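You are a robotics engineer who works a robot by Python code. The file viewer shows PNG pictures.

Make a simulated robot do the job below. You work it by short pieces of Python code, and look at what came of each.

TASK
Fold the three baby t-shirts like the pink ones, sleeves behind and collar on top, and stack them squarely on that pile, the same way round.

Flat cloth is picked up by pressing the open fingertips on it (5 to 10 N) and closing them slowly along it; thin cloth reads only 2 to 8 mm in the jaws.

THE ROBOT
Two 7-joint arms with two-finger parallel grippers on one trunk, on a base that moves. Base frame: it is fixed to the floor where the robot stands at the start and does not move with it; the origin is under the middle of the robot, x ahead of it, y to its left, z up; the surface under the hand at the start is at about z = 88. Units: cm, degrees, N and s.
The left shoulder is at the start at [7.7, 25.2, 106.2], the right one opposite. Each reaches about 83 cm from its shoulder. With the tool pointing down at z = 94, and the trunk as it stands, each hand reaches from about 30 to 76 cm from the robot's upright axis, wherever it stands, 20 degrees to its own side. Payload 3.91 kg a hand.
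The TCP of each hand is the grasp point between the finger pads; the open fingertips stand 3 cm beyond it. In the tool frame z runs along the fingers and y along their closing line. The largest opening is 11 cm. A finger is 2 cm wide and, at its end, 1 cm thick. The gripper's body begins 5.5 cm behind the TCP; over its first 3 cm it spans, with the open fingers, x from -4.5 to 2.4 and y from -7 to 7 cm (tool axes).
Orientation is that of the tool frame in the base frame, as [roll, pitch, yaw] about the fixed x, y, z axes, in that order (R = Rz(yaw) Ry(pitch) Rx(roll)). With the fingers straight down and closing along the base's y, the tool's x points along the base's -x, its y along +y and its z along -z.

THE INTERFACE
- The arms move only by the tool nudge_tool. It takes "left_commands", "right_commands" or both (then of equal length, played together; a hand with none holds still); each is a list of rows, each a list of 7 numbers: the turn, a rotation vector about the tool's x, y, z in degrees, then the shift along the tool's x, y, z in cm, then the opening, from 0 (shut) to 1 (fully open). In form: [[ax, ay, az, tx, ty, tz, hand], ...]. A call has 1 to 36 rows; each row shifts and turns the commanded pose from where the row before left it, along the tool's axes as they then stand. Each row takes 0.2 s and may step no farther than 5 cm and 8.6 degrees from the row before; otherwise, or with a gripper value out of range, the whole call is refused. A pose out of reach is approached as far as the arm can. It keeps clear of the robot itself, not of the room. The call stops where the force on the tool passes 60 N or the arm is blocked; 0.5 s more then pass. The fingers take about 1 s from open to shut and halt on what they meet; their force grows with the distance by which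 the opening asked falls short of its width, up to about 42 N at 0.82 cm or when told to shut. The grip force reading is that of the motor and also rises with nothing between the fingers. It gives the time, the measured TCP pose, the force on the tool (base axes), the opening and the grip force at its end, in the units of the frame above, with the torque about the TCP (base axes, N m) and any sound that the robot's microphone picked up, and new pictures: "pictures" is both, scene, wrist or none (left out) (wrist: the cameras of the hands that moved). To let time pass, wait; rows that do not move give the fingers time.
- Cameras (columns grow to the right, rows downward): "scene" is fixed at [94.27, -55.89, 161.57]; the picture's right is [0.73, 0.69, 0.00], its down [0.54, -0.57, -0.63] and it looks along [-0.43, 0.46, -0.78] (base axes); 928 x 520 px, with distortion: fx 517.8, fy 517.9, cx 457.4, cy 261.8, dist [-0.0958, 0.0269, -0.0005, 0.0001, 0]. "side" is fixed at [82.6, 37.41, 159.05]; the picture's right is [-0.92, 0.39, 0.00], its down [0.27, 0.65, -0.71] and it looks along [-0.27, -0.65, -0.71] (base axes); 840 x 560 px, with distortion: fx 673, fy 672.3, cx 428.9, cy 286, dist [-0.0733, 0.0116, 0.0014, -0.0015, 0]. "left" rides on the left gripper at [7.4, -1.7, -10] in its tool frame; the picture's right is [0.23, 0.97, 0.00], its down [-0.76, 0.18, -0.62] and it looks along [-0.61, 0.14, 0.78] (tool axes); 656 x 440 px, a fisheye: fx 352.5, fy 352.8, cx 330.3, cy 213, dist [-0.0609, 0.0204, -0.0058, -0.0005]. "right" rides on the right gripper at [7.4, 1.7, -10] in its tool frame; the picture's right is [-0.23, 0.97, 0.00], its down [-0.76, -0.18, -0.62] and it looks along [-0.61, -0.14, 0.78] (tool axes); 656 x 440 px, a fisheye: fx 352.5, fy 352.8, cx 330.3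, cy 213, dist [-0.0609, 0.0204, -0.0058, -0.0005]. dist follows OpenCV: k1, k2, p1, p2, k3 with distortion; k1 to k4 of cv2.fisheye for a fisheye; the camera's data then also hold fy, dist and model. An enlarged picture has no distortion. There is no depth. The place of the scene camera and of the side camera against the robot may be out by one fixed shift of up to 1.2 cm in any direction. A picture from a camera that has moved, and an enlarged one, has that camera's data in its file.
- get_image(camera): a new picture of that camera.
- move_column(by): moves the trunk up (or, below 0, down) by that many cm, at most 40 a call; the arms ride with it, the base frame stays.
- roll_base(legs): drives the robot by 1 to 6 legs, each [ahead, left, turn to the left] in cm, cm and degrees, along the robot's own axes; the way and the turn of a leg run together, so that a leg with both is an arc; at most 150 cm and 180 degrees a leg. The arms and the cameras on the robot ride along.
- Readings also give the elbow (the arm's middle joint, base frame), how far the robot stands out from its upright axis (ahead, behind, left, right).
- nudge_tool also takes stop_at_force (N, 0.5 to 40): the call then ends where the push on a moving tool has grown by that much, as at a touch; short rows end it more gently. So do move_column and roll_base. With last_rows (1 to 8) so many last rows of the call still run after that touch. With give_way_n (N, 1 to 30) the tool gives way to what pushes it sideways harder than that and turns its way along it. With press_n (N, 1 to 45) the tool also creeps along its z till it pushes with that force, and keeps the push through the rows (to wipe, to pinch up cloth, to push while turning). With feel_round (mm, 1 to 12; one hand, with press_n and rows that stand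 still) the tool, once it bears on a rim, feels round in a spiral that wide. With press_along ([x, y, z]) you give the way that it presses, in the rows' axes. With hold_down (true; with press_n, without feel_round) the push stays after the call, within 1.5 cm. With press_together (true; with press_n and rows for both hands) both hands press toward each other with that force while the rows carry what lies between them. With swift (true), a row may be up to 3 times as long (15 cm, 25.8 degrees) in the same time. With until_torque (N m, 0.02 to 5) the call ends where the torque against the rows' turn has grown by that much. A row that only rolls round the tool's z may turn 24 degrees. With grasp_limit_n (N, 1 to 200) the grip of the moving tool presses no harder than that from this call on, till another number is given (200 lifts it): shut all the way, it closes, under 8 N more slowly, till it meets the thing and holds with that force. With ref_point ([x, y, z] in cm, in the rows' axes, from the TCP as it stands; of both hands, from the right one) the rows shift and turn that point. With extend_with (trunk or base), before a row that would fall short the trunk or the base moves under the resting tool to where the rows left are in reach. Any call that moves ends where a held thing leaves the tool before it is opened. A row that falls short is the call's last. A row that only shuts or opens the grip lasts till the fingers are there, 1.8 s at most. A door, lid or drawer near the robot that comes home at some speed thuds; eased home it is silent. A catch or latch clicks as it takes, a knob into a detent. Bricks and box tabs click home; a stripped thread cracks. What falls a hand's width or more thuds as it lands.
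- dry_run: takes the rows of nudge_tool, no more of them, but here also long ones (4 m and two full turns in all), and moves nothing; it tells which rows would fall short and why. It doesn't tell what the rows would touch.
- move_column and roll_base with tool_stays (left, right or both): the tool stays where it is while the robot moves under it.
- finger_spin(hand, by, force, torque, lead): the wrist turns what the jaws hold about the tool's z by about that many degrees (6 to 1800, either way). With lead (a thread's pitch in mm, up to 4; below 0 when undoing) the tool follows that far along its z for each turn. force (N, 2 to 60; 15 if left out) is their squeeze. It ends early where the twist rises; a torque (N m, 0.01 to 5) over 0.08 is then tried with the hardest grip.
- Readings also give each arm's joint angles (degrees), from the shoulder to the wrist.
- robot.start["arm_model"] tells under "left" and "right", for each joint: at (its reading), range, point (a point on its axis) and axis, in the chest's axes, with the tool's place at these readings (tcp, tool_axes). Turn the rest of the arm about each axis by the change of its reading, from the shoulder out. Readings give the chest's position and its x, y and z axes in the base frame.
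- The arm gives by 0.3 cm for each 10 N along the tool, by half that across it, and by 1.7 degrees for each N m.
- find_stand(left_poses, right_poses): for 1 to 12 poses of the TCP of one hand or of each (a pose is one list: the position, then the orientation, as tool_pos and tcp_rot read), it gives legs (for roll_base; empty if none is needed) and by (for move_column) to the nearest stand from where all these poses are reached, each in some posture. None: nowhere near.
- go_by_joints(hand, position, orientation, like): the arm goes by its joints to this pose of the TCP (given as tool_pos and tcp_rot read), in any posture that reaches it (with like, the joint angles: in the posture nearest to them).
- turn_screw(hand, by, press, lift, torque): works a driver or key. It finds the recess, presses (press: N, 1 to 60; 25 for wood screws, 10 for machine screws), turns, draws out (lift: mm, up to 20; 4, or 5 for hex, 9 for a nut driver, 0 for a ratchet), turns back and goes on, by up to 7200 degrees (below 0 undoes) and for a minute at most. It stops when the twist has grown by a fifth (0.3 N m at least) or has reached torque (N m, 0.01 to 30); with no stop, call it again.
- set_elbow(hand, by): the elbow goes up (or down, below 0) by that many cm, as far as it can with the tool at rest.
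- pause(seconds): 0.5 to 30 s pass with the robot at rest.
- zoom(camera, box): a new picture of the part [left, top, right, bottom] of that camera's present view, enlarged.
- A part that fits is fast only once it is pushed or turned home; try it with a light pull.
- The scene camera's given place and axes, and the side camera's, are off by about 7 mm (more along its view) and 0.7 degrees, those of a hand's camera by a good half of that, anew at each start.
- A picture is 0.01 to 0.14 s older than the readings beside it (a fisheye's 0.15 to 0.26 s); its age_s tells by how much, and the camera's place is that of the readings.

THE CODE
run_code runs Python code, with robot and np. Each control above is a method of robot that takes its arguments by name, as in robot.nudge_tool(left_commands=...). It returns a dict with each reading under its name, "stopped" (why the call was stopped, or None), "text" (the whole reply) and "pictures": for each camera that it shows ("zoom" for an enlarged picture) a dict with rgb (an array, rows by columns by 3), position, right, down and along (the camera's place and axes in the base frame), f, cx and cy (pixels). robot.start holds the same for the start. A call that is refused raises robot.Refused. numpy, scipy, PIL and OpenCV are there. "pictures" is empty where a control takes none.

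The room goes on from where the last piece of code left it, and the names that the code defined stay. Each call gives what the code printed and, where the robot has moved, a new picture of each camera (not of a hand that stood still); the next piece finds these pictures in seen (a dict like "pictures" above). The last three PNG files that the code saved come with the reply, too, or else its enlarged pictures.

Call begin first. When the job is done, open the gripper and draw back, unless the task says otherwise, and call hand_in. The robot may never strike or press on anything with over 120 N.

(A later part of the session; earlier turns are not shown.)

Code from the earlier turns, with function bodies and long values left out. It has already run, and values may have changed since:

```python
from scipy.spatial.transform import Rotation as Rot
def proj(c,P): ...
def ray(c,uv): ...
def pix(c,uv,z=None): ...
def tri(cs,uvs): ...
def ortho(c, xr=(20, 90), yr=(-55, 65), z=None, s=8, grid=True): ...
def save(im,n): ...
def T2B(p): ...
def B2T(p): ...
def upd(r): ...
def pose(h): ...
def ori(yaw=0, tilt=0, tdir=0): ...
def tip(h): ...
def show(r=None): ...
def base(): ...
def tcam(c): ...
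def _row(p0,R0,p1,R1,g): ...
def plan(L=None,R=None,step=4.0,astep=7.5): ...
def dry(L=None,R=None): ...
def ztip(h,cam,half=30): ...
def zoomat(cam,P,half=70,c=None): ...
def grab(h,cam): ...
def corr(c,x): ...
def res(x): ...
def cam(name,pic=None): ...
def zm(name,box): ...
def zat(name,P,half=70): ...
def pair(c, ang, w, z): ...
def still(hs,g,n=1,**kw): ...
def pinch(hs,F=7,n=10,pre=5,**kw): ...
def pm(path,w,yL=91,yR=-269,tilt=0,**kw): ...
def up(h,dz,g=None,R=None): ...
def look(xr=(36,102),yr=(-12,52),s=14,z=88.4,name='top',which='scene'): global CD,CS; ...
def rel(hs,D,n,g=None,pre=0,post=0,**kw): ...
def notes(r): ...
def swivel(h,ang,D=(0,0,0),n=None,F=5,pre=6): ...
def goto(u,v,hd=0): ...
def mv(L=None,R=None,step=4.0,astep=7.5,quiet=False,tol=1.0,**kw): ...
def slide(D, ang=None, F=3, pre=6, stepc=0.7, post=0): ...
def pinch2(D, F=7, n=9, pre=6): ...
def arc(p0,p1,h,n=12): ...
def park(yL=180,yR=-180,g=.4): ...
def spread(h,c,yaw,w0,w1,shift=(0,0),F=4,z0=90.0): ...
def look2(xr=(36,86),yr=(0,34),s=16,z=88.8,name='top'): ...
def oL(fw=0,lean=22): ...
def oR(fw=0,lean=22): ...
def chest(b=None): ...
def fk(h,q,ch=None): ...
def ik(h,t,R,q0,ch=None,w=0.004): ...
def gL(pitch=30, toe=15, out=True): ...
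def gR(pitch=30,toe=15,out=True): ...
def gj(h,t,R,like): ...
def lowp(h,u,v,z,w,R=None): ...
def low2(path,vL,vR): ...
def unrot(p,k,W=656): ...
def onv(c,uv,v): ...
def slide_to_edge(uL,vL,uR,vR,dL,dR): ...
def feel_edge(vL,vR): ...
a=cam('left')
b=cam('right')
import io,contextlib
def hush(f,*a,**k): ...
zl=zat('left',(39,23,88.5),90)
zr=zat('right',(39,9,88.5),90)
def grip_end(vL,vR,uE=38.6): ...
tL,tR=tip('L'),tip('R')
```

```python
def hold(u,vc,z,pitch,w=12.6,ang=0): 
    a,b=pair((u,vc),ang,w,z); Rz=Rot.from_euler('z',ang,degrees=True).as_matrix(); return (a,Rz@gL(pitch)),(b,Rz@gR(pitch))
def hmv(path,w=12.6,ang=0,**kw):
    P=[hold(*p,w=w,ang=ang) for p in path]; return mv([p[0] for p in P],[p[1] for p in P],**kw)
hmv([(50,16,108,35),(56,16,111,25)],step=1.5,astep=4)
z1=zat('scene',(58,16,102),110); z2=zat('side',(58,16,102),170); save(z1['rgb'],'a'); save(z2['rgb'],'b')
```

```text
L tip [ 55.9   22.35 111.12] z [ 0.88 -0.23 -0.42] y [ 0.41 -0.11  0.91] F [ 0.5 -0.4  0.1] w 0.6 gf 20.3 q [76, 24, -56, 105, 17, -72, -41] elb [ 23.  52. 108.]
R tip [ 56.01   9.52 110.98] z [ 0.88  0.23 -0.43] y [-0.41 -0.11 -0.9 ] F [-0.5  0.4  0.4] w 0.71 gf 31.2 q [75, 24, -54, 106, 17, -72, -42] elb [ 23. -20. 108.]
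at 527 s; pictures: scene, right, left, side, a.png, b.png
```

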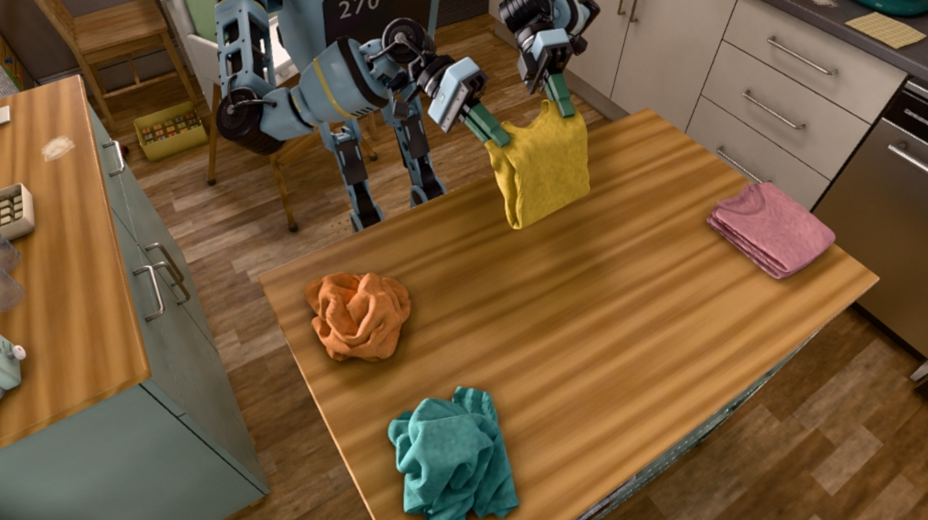

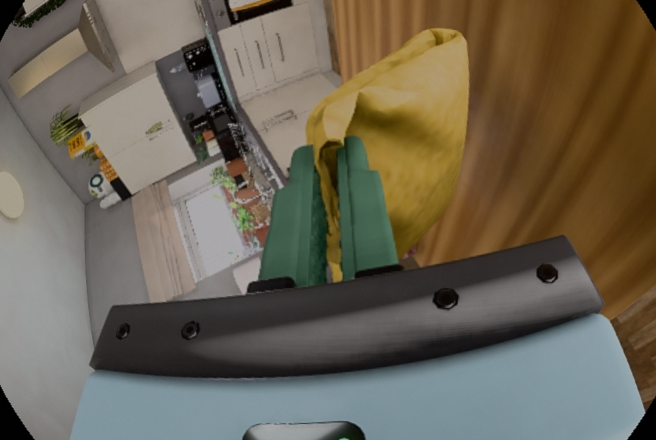

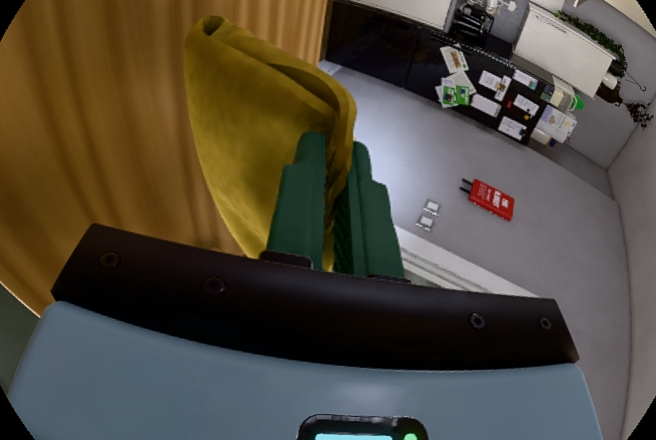

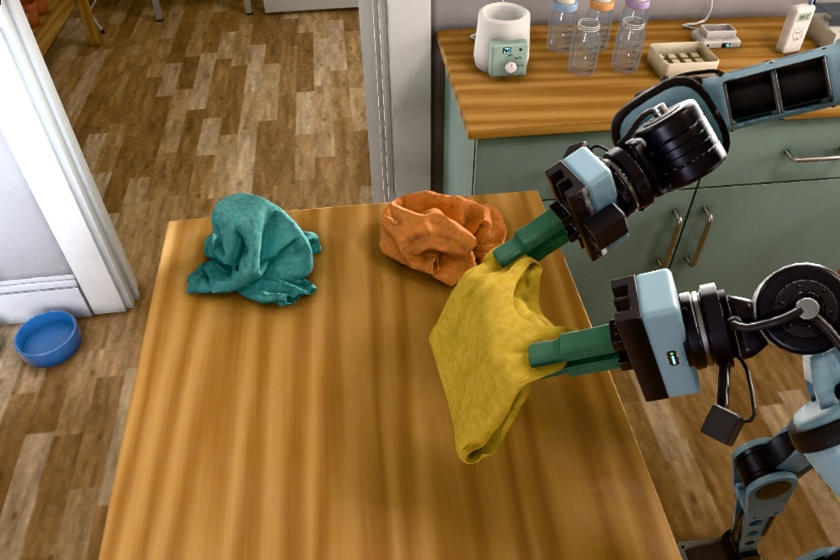

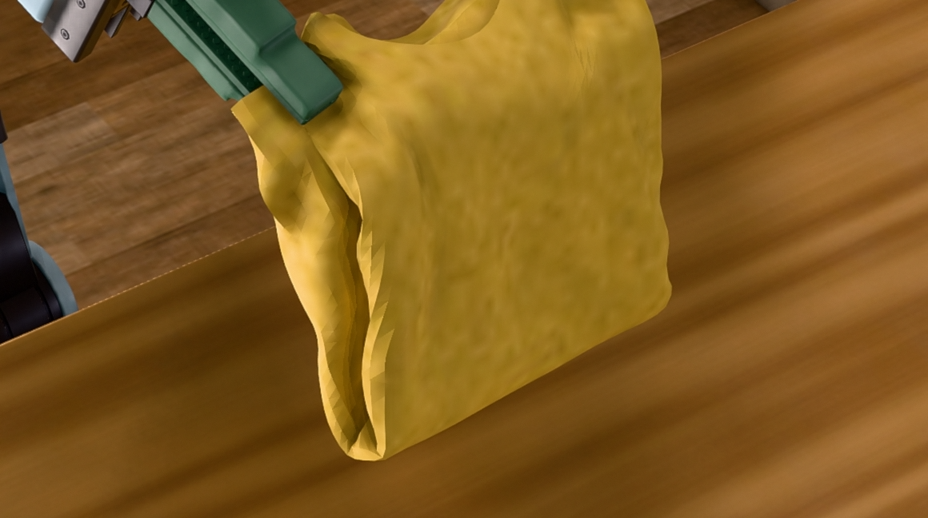

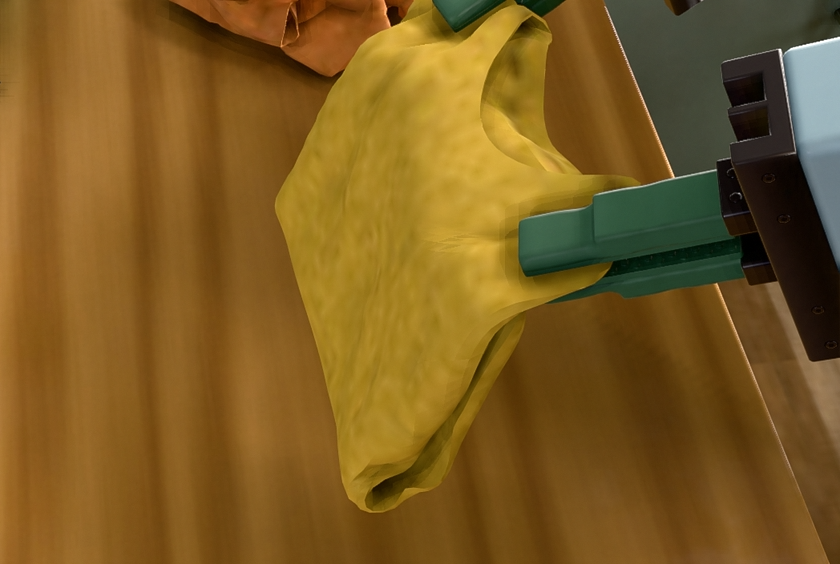

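```python
print(tri([z1,z2],[(383,455),(277,207)]),tri([z1,z2],[(668,298),(358,505)]))
goto(-2,56,0); goto(14,56,0); show()
hmv([(86,56.1,109,22)],step=1.5)
```

```text
(array([62.92887187,  8.74411286, 99.451372  ]), [0.09346836179660205, 0.09346836179661648]) (array([62.01615512, 24.46763067, 99.1103034 ]), [0.000824964875722648, 0.000824964875722964])
base(T) [-2.2 55.7] head 0.2 chest [ -0.9  55.8 123.1] [0.9337, -0.2378, -0.2675] trunk [-47.8, 3.6] out [64.6, 28.0, 43.6, 43.9]
base(T) [14.1 56.2] head 0.5 chest [ 15.2  56.4 123. ] [0.9339, -0.2379, -0.2671] trunk [-47.8, 3.6] out [64.5, 28.0, 43.6, 43.8]
L tip [ 77.77  62.48 111.06] z [ 0.88 -0.23 -0.42] y [ 0.41 -0.11  0.91] F [ 0.1 -0.5 -0.2] w 0.6 gf 20.4 q [76, 24, -56, 105, 17, -72, -41] elb [ 45.  93. 108.]
R tip [ 77.81  49.77 111.01] z [ 0.88  0.23 -0.43] y [-0.41 -0.11 -0.9 ] F [-0.6  0.  -0.4] w 0.71 gf 30.4 q [75, 24, -54, 106, 17, -72, -42] elb [ 45.  20. 108.]
L tip [ 86.07  62.6  108.94] z [ 0.9  -0.24 -0.37] y [ 0.36 -0.1   0.93] F [ 0.8 -0.4  0.2] w 0.6 gf 20.6 q [77, 18, -56, 85, 16, -55, -45] elb [ 46.  90. 109.]
R tip [ 86.18  49.9  108.95] z [ 0.89  0.24 -0.38] y [-0.36 -0.1  -0.93] F [ 0.2 -0.4  0.2] w 0.71 gf 30.4 q [77, 19, -55, 85, 16, -56, -46] elb [ 47.  23. 108.]
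at 536 s; pictures: scene, right, left, side
```

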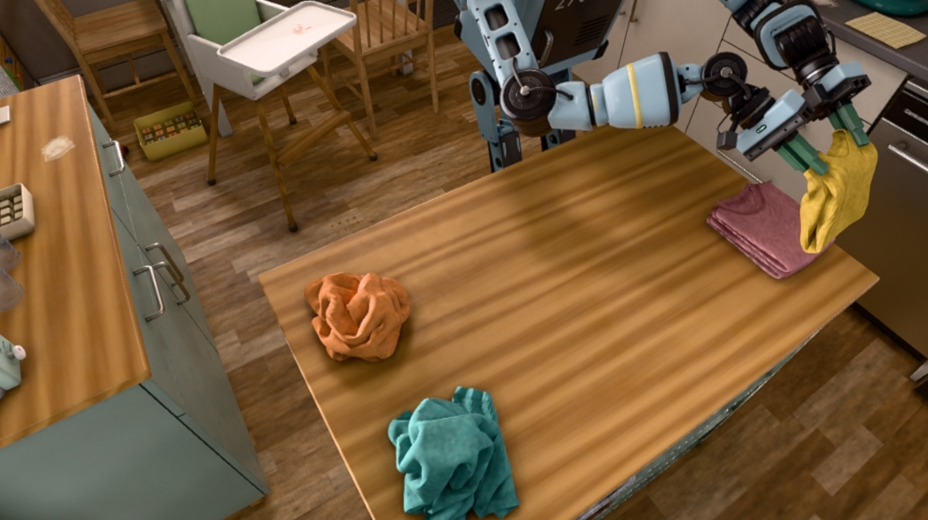

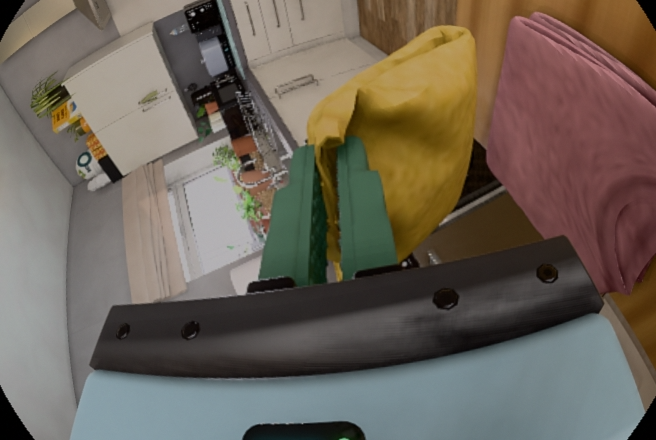

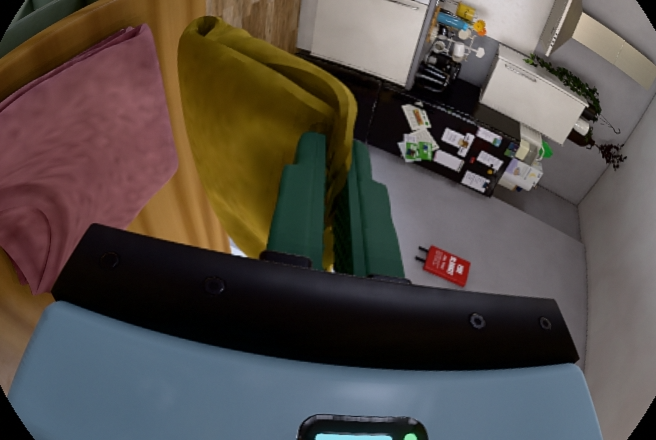

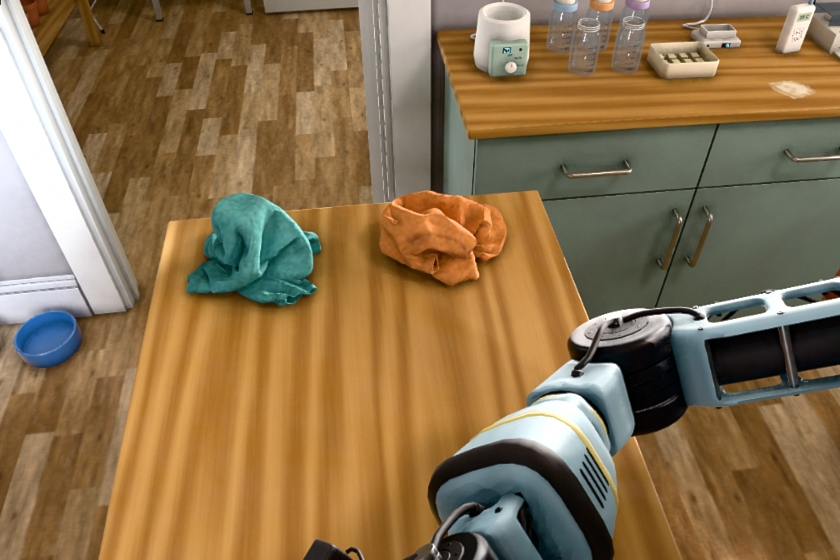

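```python
hmv([(85.6,55.7,105),(84.6,55.7,103.5),(82.6,55.7,101.3)] and [(85.6,55.7,105,22),(84.6,55.7,103.5,22),(82.6,55.7,101.3,22)],step=.8,quiet=True)
a1=zat('scene',(83,56,96),95)['rgb']
hmv([(80,55.8,98.6,23),(77.8,55.9,96,24)],step=.8,quiet=True)
a2=zat('scene',(83,56,96),95)['rgb']; save(np.vstack([a1,a2]),'a')
```

```text
at 543 s; pictures: scene, right, left, side, a.png
```

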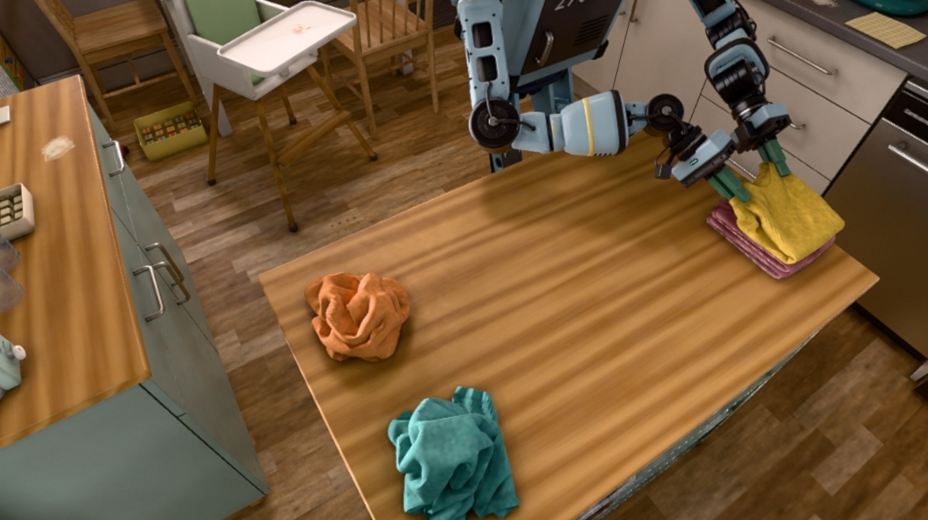

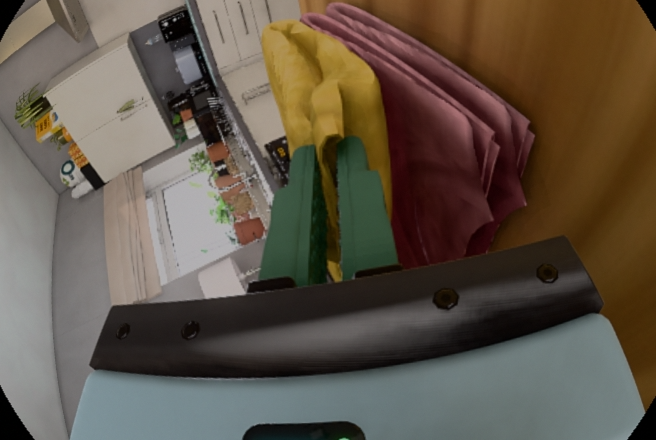

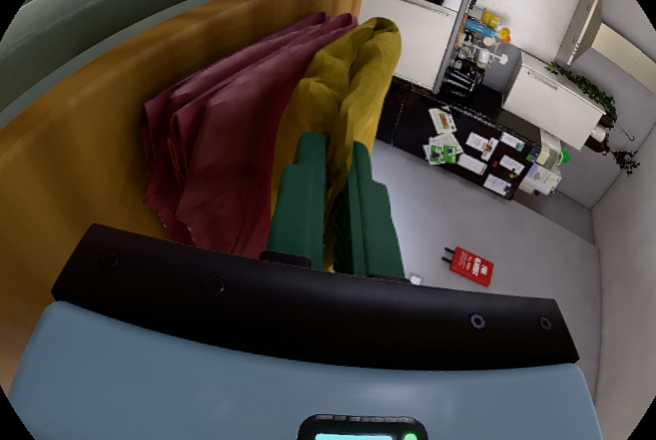

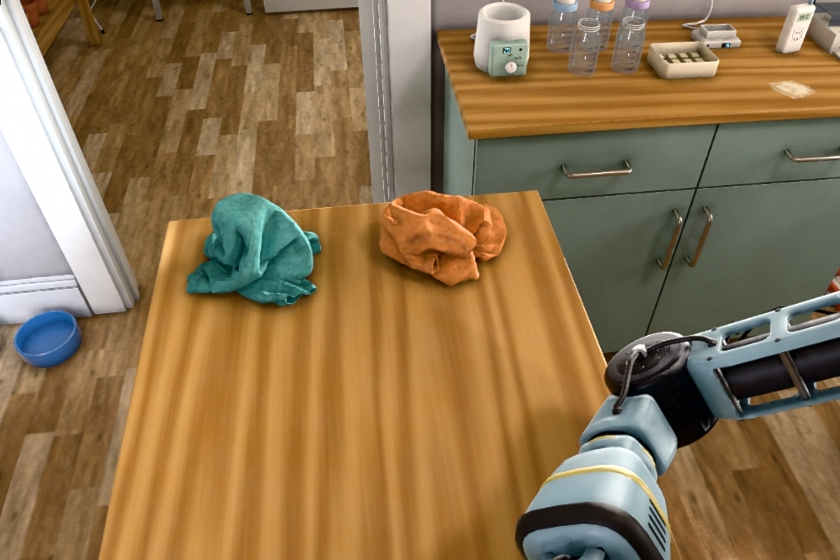

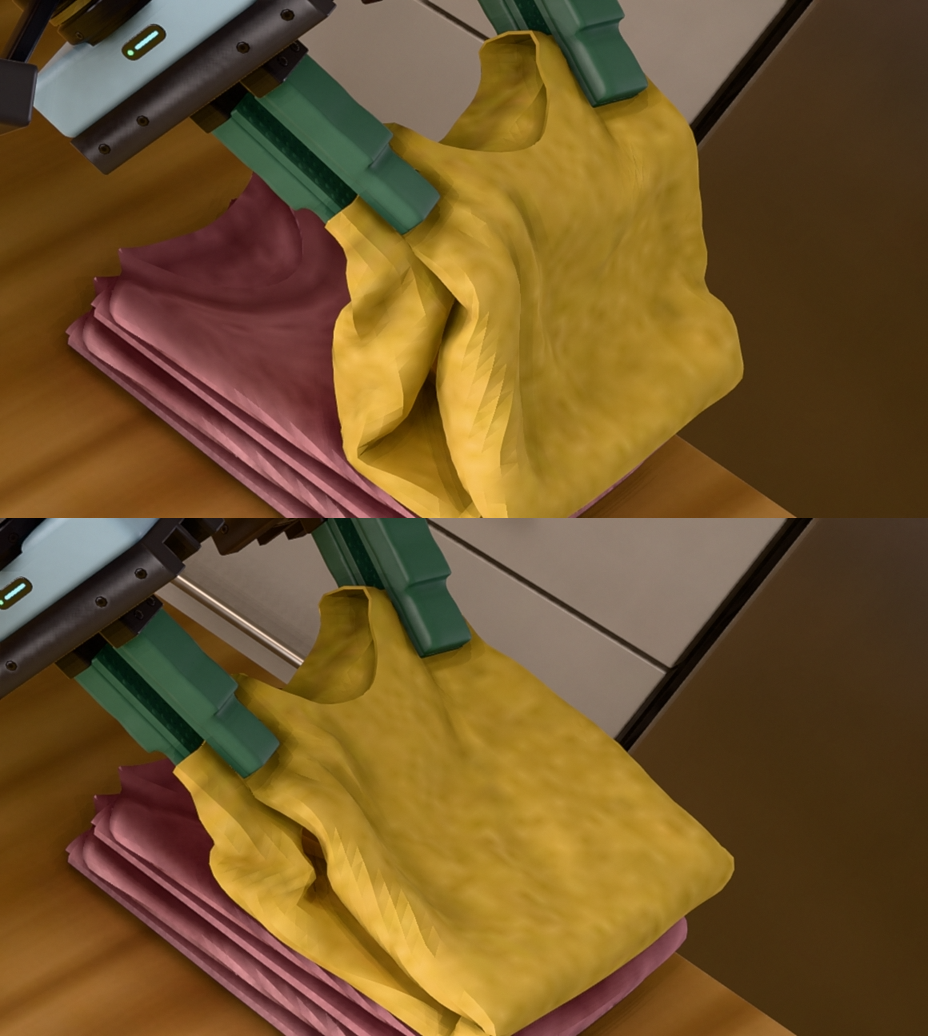

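```python
hmv([(76.3,55.9,94.5,25),(75.5,55.9,93.2,25)],step=.6)
a1=zat('scene',(82,56,92),100)['rgb']
def release_end(back=6):
    tL,tR=tip('L'),tip('R'); yL=pose('L')[1][:,1]; yR=-pose('R')[1][:,1]; zL=pose('L')[1][:,2]; zR=pose('R')[1][:,2]
    mv(L=(tL+yL*1.2,None,3/11),R=(tR+yR*1.2,None,3/11),step=.3,quiet=True); still('LR',3/11,n=2)
    tL,tR=tip('L'),tip('R')
    mv(L=(tL+[-back,.8,.3],),R=(tR+[-back,-.8,.3],),step=.7,quiet=True)
release_end()
mv(L=((64,68,102),),R=((64,43,102),),step=2,quiet=True)
a2=zat('scene',(82,56,92),100)['rgb']; save(np.vstack([a1,a2]),'a')
```

```text
L tip [75.55 62.35 93.32] z [ 0.87 -0.23 -0.43] y [ 0.41 -0.11  0.9 ] F [0.3 0.5 0.3] w 0.6 gf 20.8 q [55, 23, -59, 99, -4, -56, -34] elb [38. 92. 99.]
R tip [75.28 49.65 93.28] z [ 0.88  0.23 -0.42] y [-0.41 -0.11 -0.91] F [ 1.1 -0.2 -0.4] w 0.71 gf 31.1 q [54, 24, -58, 101, -4, -55, -35] elb [38. 20. 99.]
at 551 s; pictures: scene, right, left, side, a.png
```

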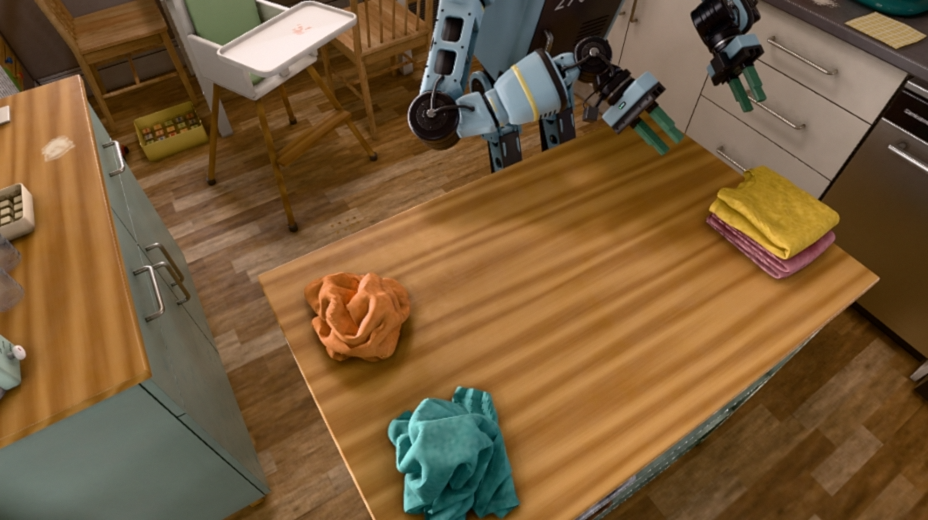

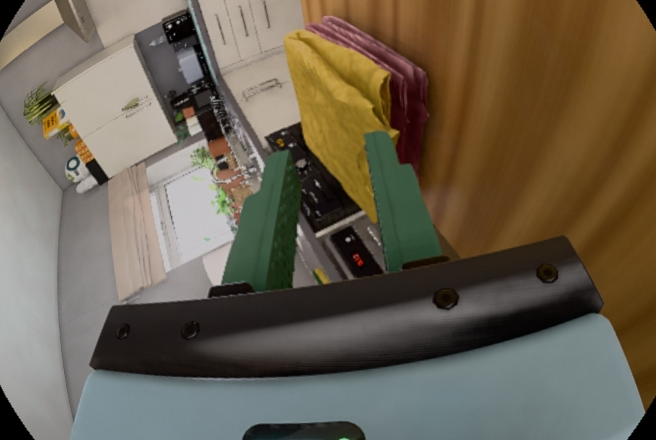

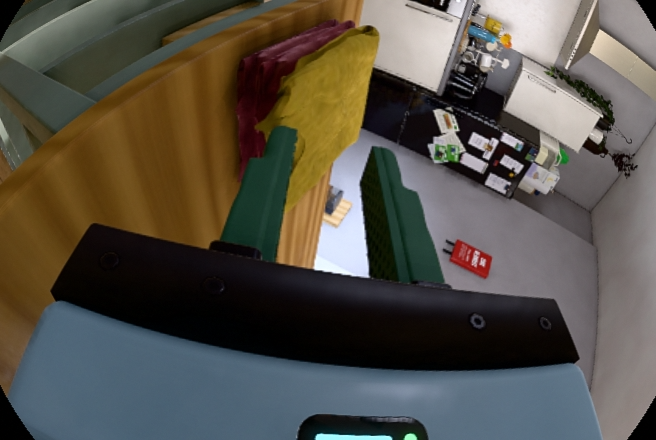

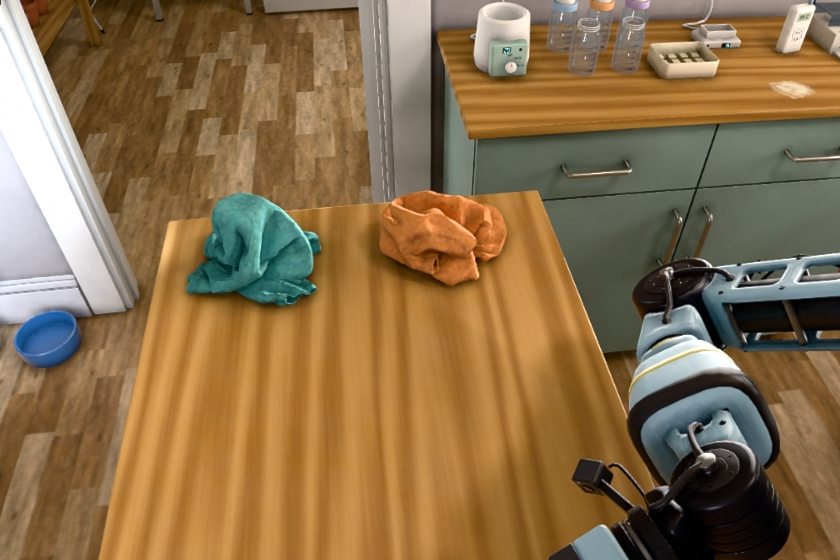

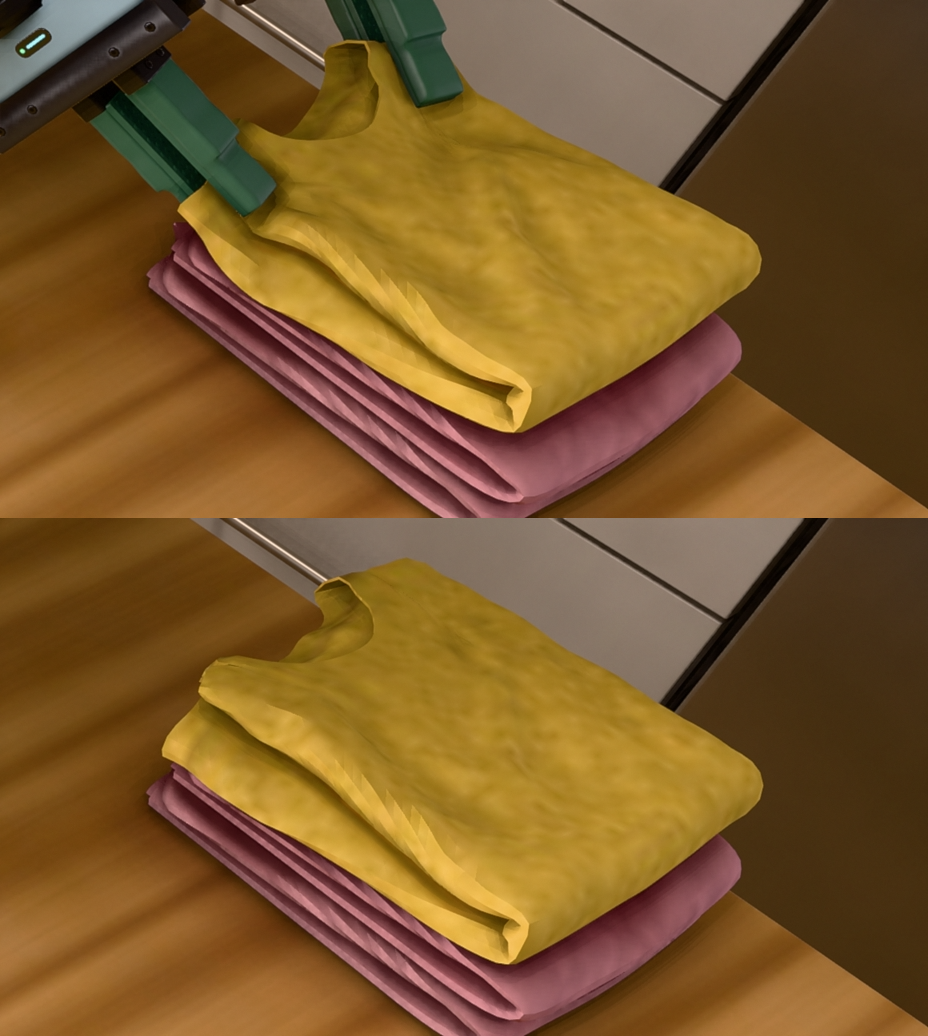

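```python
def unflip(yL=0,yR=-180):
    b=base()
    mv(L=((b[0]+56,b[1]+20,112),gL(25),.5),R=((b[0]+56,b[1]-20,112),gR(25),.5),quiet=True)
    gj('L',(b[0]+46,b[1]+24,112),ori(yL),[118,45,-95,95,-78,95,-130+yL])
    gj('R',(b[0]+44,b[1]-24,112),ori(yR),[118,45,-95,95,-78,95,-130-yR]); show()
unflip()
def pileview(z=94):
    mv(L=((70,56,z+10),ori(0,20,0),1),quiet=True); a=zat('left',(82,56,z),130)
    mv(L=((76,56,z+17),ori(0,-7,0),1),quiet=True); b=zat('left',(82,56,z),130)
    save(np.hstack([a['rgb'],b['rgb']]),'a'); save(ortho(b,xr=(66,96),yr=(42,70),z=z,s=20),'b'); return a,b
pa,pb=pileview()
```

```text
base(T) [14.2 56.2] head 0.5 chest [ 15.2  56.3 123. ] [0.9335, -0.2378, -0.2684] trunk [-47.8, 3.6] out [51.1, 28.0, 51.7, 53.3]
ik [ 123.   47.  -93.  103.  -76.   97. -124.] 0.0
ik [123.  50. -93. 108. -76.  97.  59.] 0.0
L tip [ 60.11  80.23 112.09] z [ 0.  0. -1.] y [-0.  1. -0.] F [ 0.1 -0.1 -0.7] w 5.52 gf 0.2 q [120, 47, -90, 103, -78, 98, -123] elb [ 41. 104. 129.]
R tip [ 58.23  32.24 112.03] z [ 0.  0. -1.] y [ 0. -1. -0.] F [-0.5  0.7 -0.4] w 5.47 gf 0.0 q [122, 50, -92, 108, -76, 97, 59] elb [ 40.   8. 130.]
  >> left hand out of reach, approached as far as the arm can: row 4 (row 4: the arm is stretched; short by 2.0 cm and 5.0 degrees)
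  !! left off by 1.7 cm 5.1 deg
L tip [ 74.78  55.9  109.79] z [-0.03  0.   -1.  ] y [ 0.01  1.   -0.  ] F [ 0.  -0.5  0.3] w 10.97 gf 0.2 q [115, -16, -90, 16, -84, 99, -148] elb [ 48.  69. 128.]
R tip [ 58.18  32.29 112.04] z [ 0.  0. -1.] y [ 0. -1. -0.] F [ 0.2 -0.  -0.1] w 5.47 gf 0.0 q [123, 50, -91, 108, -76, 98, 59] elb [ 40.   8. 129.]
Traceback (most recent call last):
  File "code74", line 12, in <module>
    pa,pb=pileview()
          ~~~~~~~~^^
  File "code74", line 10, in pileview
    mv(L=((76,56,z+17),ori(0,-7,0),1),quiet=True); b=zat('left',(82,56,z),130)
    ~~^^^^^^^^^^^^^^^^^^^^^^^^^^^^^^^^^^^^^^^^^^^
  File "code32", line 17, in mv
    if bad: raise RuntimeError('fell short')
            ^^^^^^^^^^^^^^^^^^^^^^^^^^^^^^^^
RuntimeError: fell short
at 566 s; pictures: scene, right, left, side, 433_zoom.png
```

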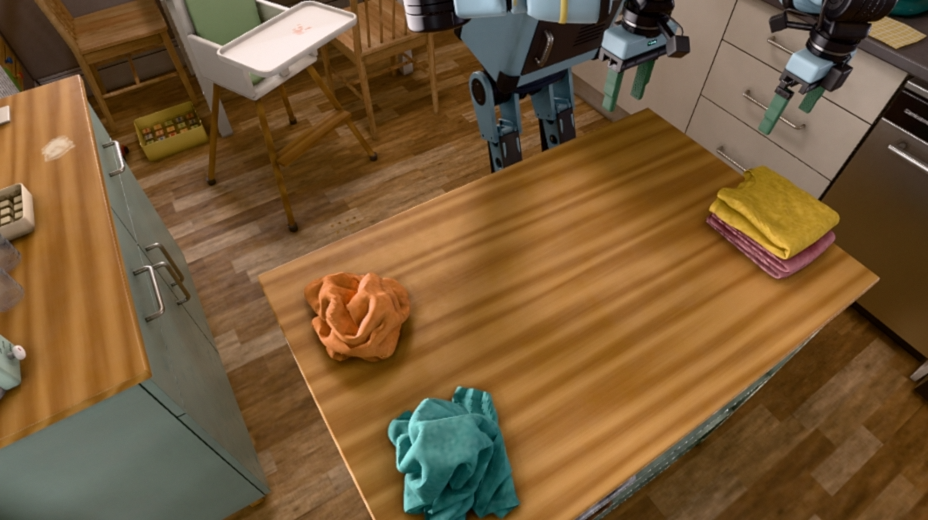

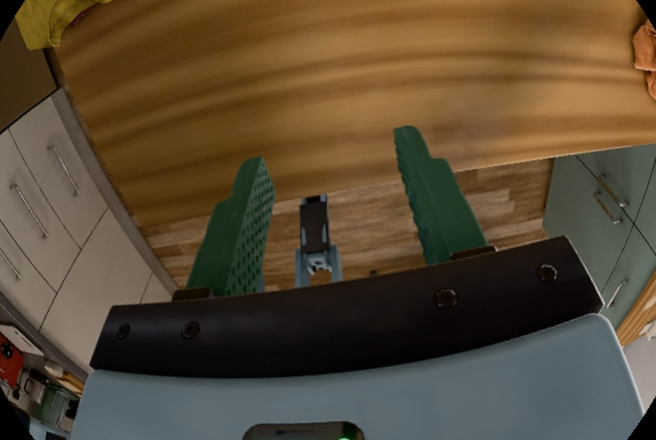

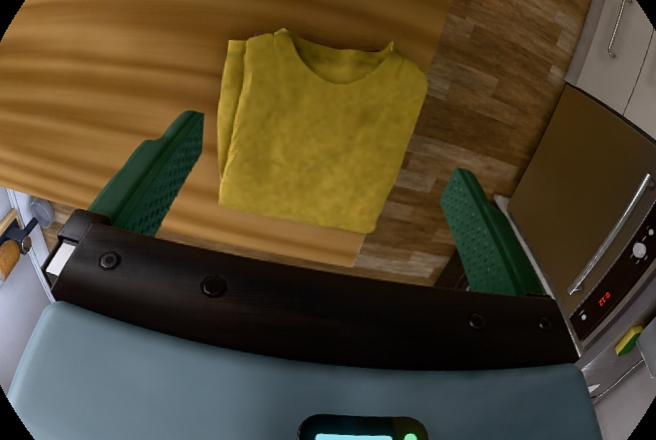

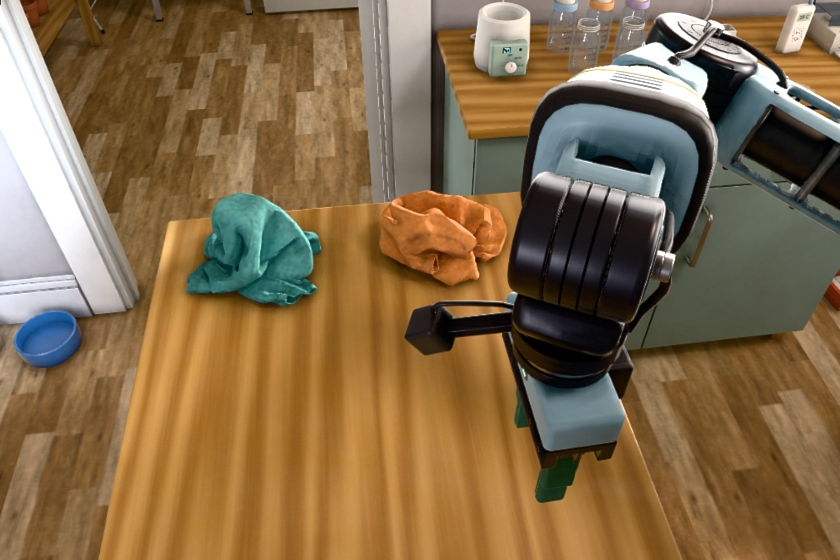

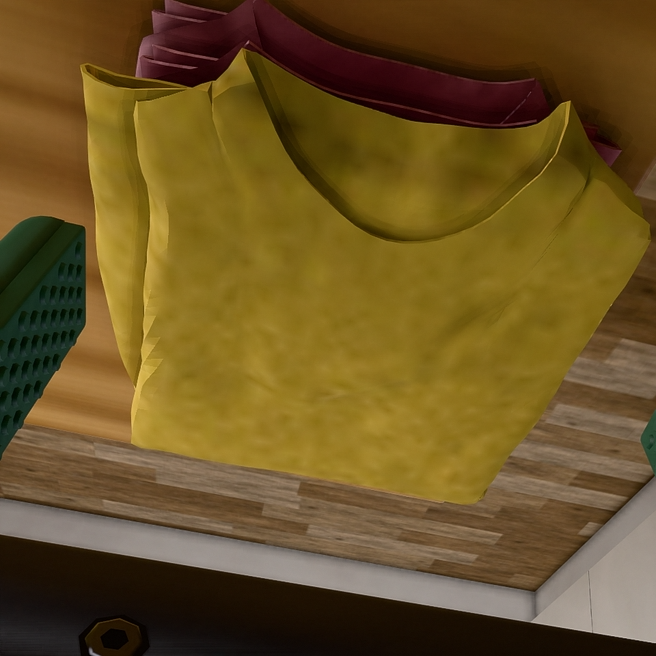

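```python
pb=zat('left',(82,56,94),130)
mv(L=((70,56,104),ori(0,20,0),1),quiet=True); pa=zat('left',(82,56,94),130)
save(np.hstack([pa['rgb'],pb['rgb']]),'a'); save(ortho(pb,xr=(66,96),yr=(42,70),z=94,s=20),'b')
```

```text
at 567 s; pictures: scene, left, side, a.png, b.png
```

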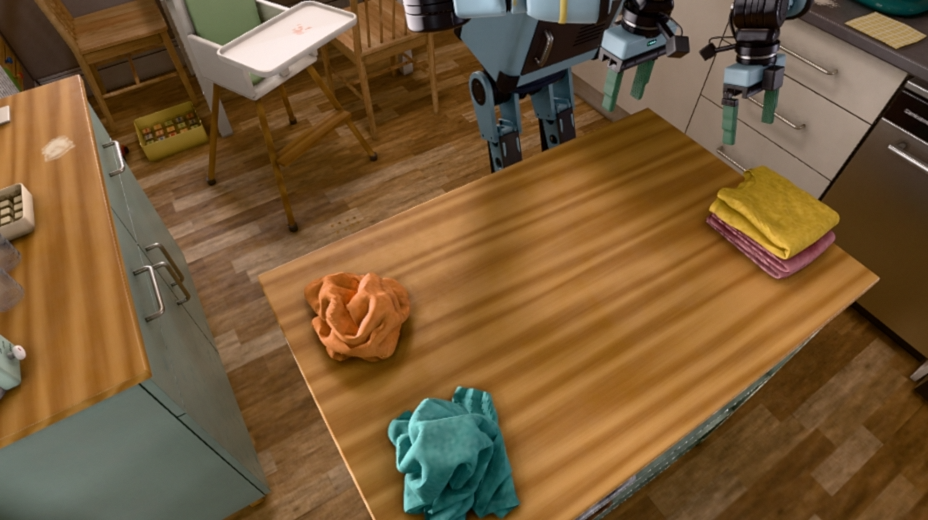

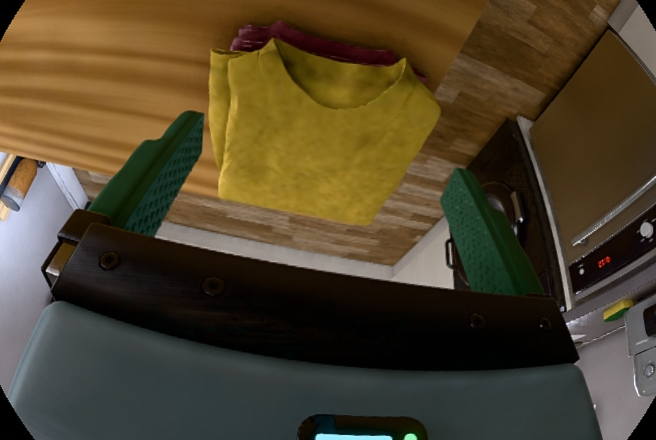

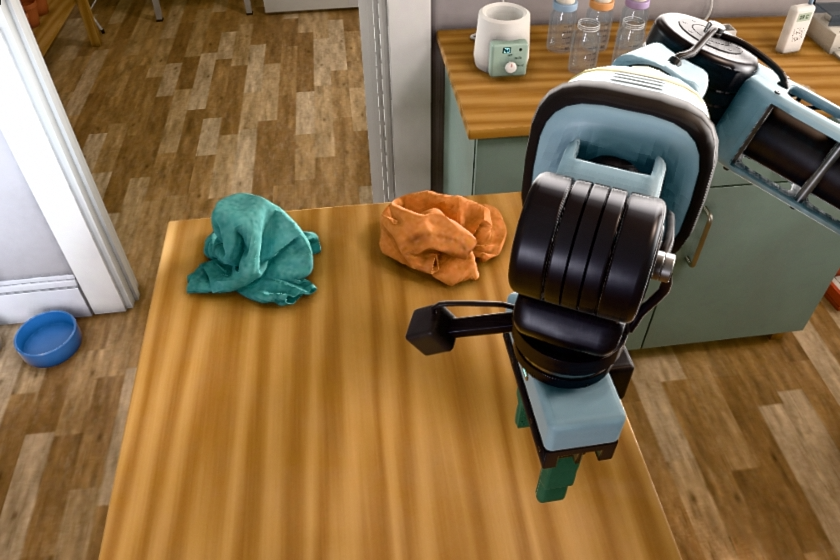

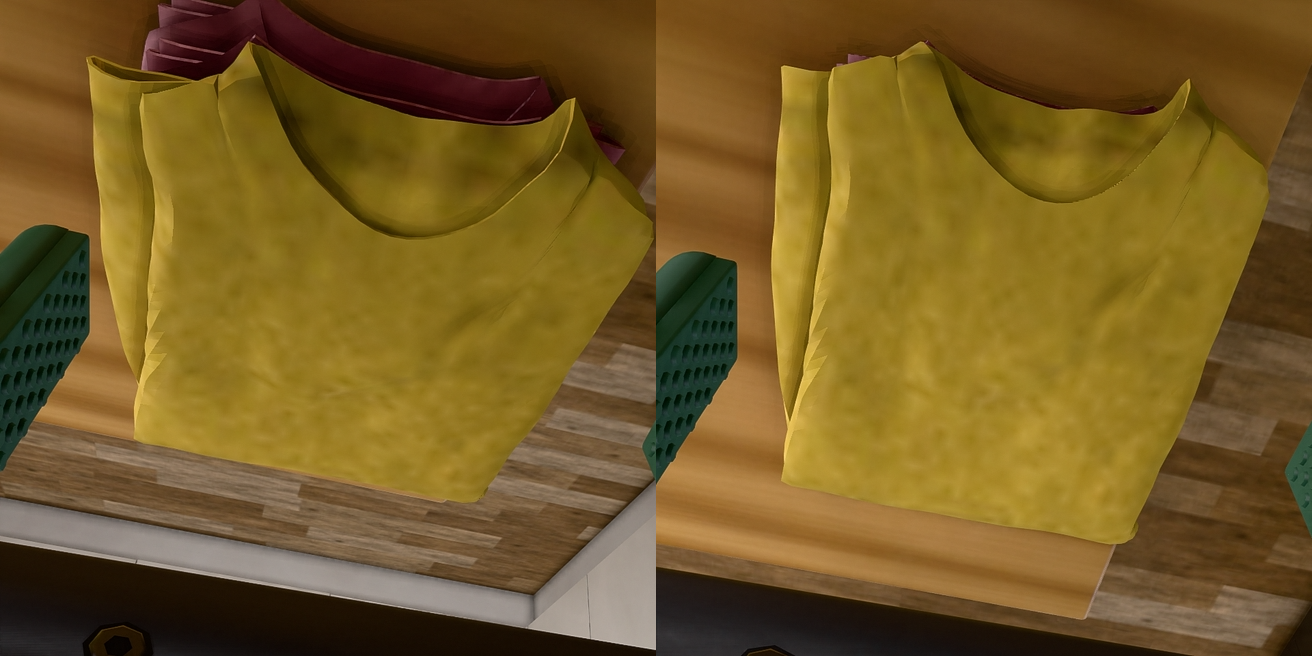

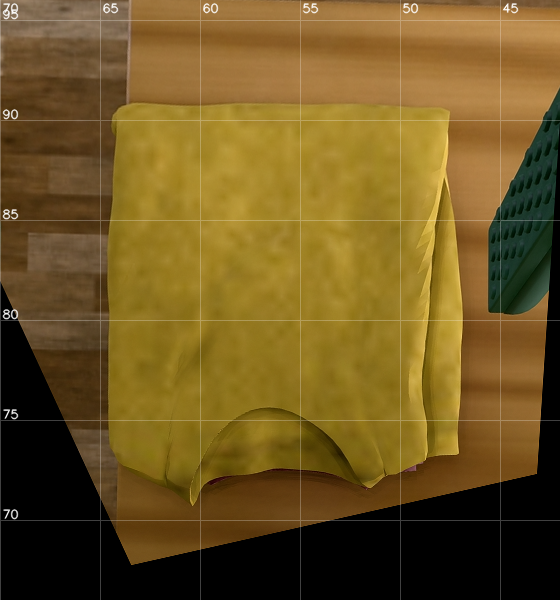

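```python
mv(L=((56,76,114),ori(0),.5),quiet=True)
goto(10,8,0)
mv(R=[((48,-19,112),ori(-90),1),((47,-19,108),ori(0,0,0),1)],quiet=True)
z=zat('right',(55,-19,93),130); save(z['rgb'],'a'); ZO=[z]
ZO.append(zat('side',(55,-19,93),90)); save(ZO[-1]['rgb'],'b')
```

```text
base(T) [9.8 7.6] head 0.5 chest [ 11.1   7.4 122.9] [0.9333, -0.2361, -0.2706] trunk [-47.8, 3.7] out [54.0, 28.0, 53.1, 55.6]
at 579 s; pictures: scene, right, left, side, a.png, b.png
```

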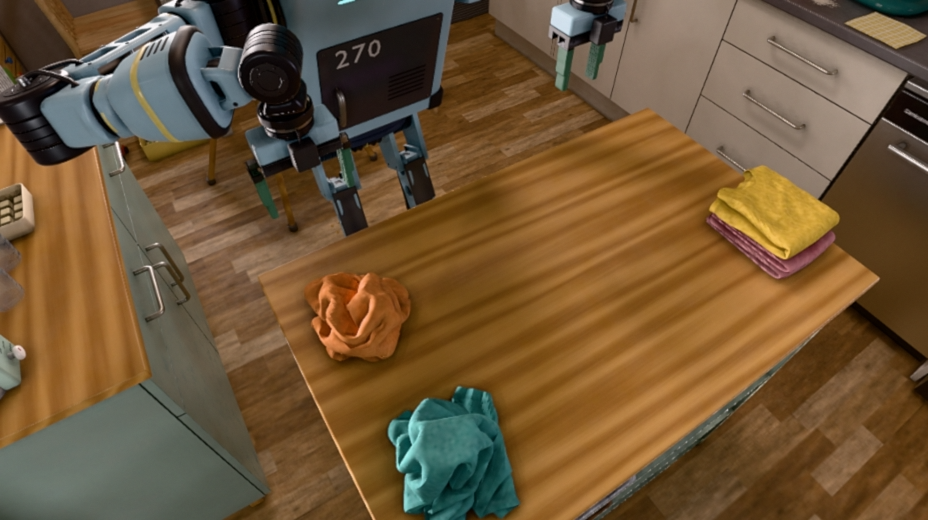

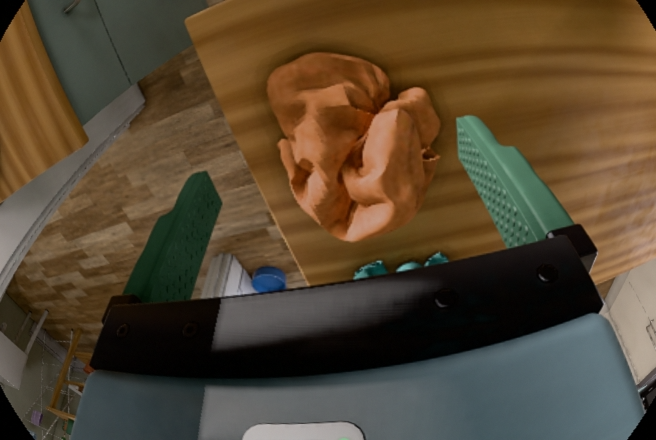

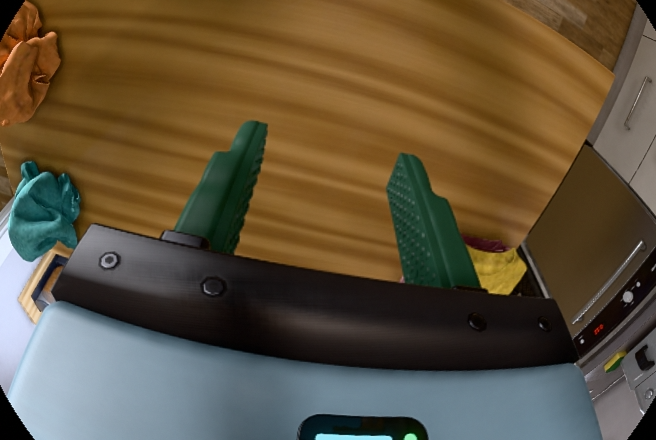

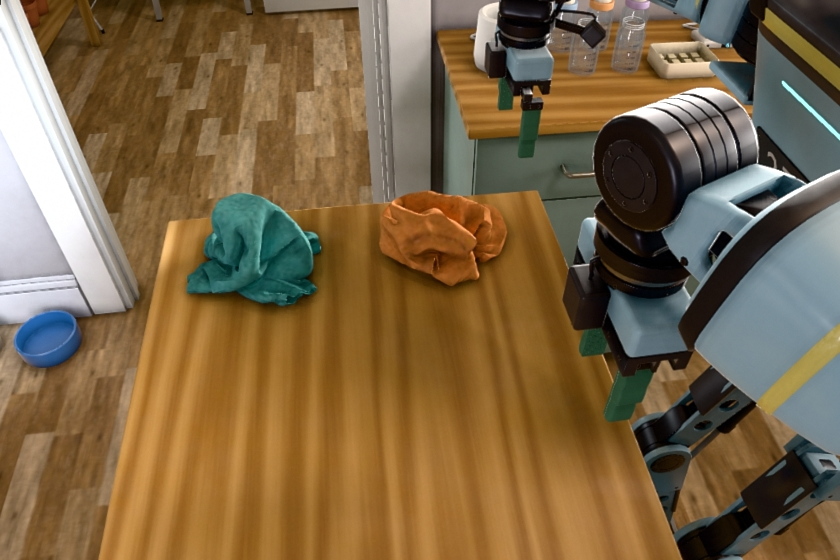

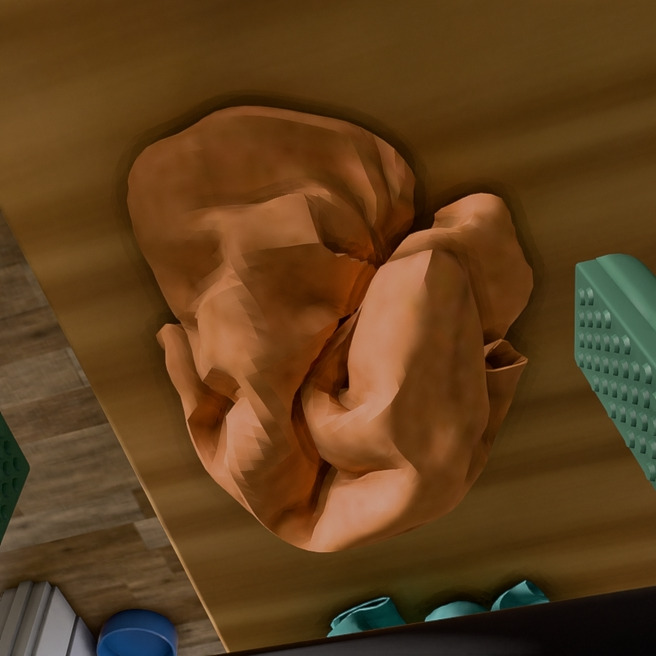

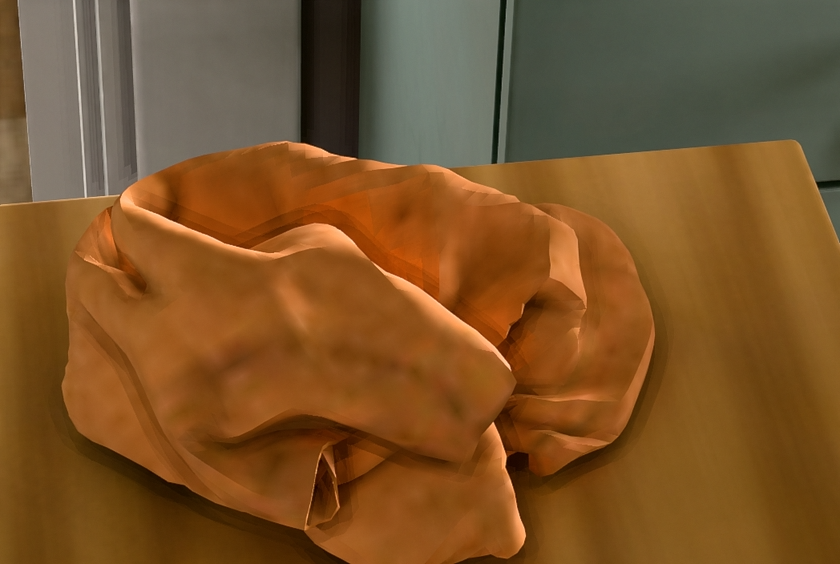

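```python
p,e=tri(ZO,[(432,251),(515,378)]); print(p,e, tri(ZO,[(390,405),(335,228)]))
g=p+[2.2,0,0]
mv(L=((44,48,112),ori(90)),quiet=True)
mv(R=[((g[0],g[1],g[2]+5),ori(0),.5),((g[0],g[1],g[2]-2.0),)],step=2,quiet=True)
still('R',0,n=7); still('R',0,n=2); show()
mv(R=[((55,-14,108),),((60,0,122),ori(0,25,0)),((64,8,134),ori(0,50,0))],step=3,astep=5)
```

```text
[ 52.36240582 -14.15798278  92.61562177] [0.45413183361268816, 0.4541318336126873] (array([ 57.14791002, -17.10471658,  96.26617649]), [1.1345205774212859, 1.1345205774212874])
L tip [ 43.9   47.82 112.15] z [ 0. -0. -1.] y [-1.    0.01 -0.  ] F [ 0.5 -0.1  0.9] w 5.49 gf 0.1 q [124, 82, -87, 122, -76, 106, -49] elb [ 20.  65. 125.]
R tip [ 54.58 -14.15  90.66] z [-0.   -0.01 -1.  ] y [-0.    1.   -0.01] F [ 0.6  0.1 -0.1] w 0.37 gf 41.4 q [95, 46, -93, 108, -100, 82, -118] elb [ 38. -40. 117.]
L tip [ 43.88  47.84 112.11] z [-0. -0. -1.] y [-1.    0.01 -0.  ] F [-0.5  0.5 -0.3] w 5.49 gf 0.0 q [123, 82, -88, 121, -77, 105, -49] elb [ 20.  65. 125.]
R tip [ 63.89   7.8  134.03] z [ 0.77 -0.   -0.64] y [0. 1. 0.] F [-0.  -0.7 -0.6] w 0.37 gf 41.8 q [134, 11, -81, 90, -111, 95, -104] elb [ 42. -21. 140.]
at 593 s; pictures: scene, right, left, side
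```

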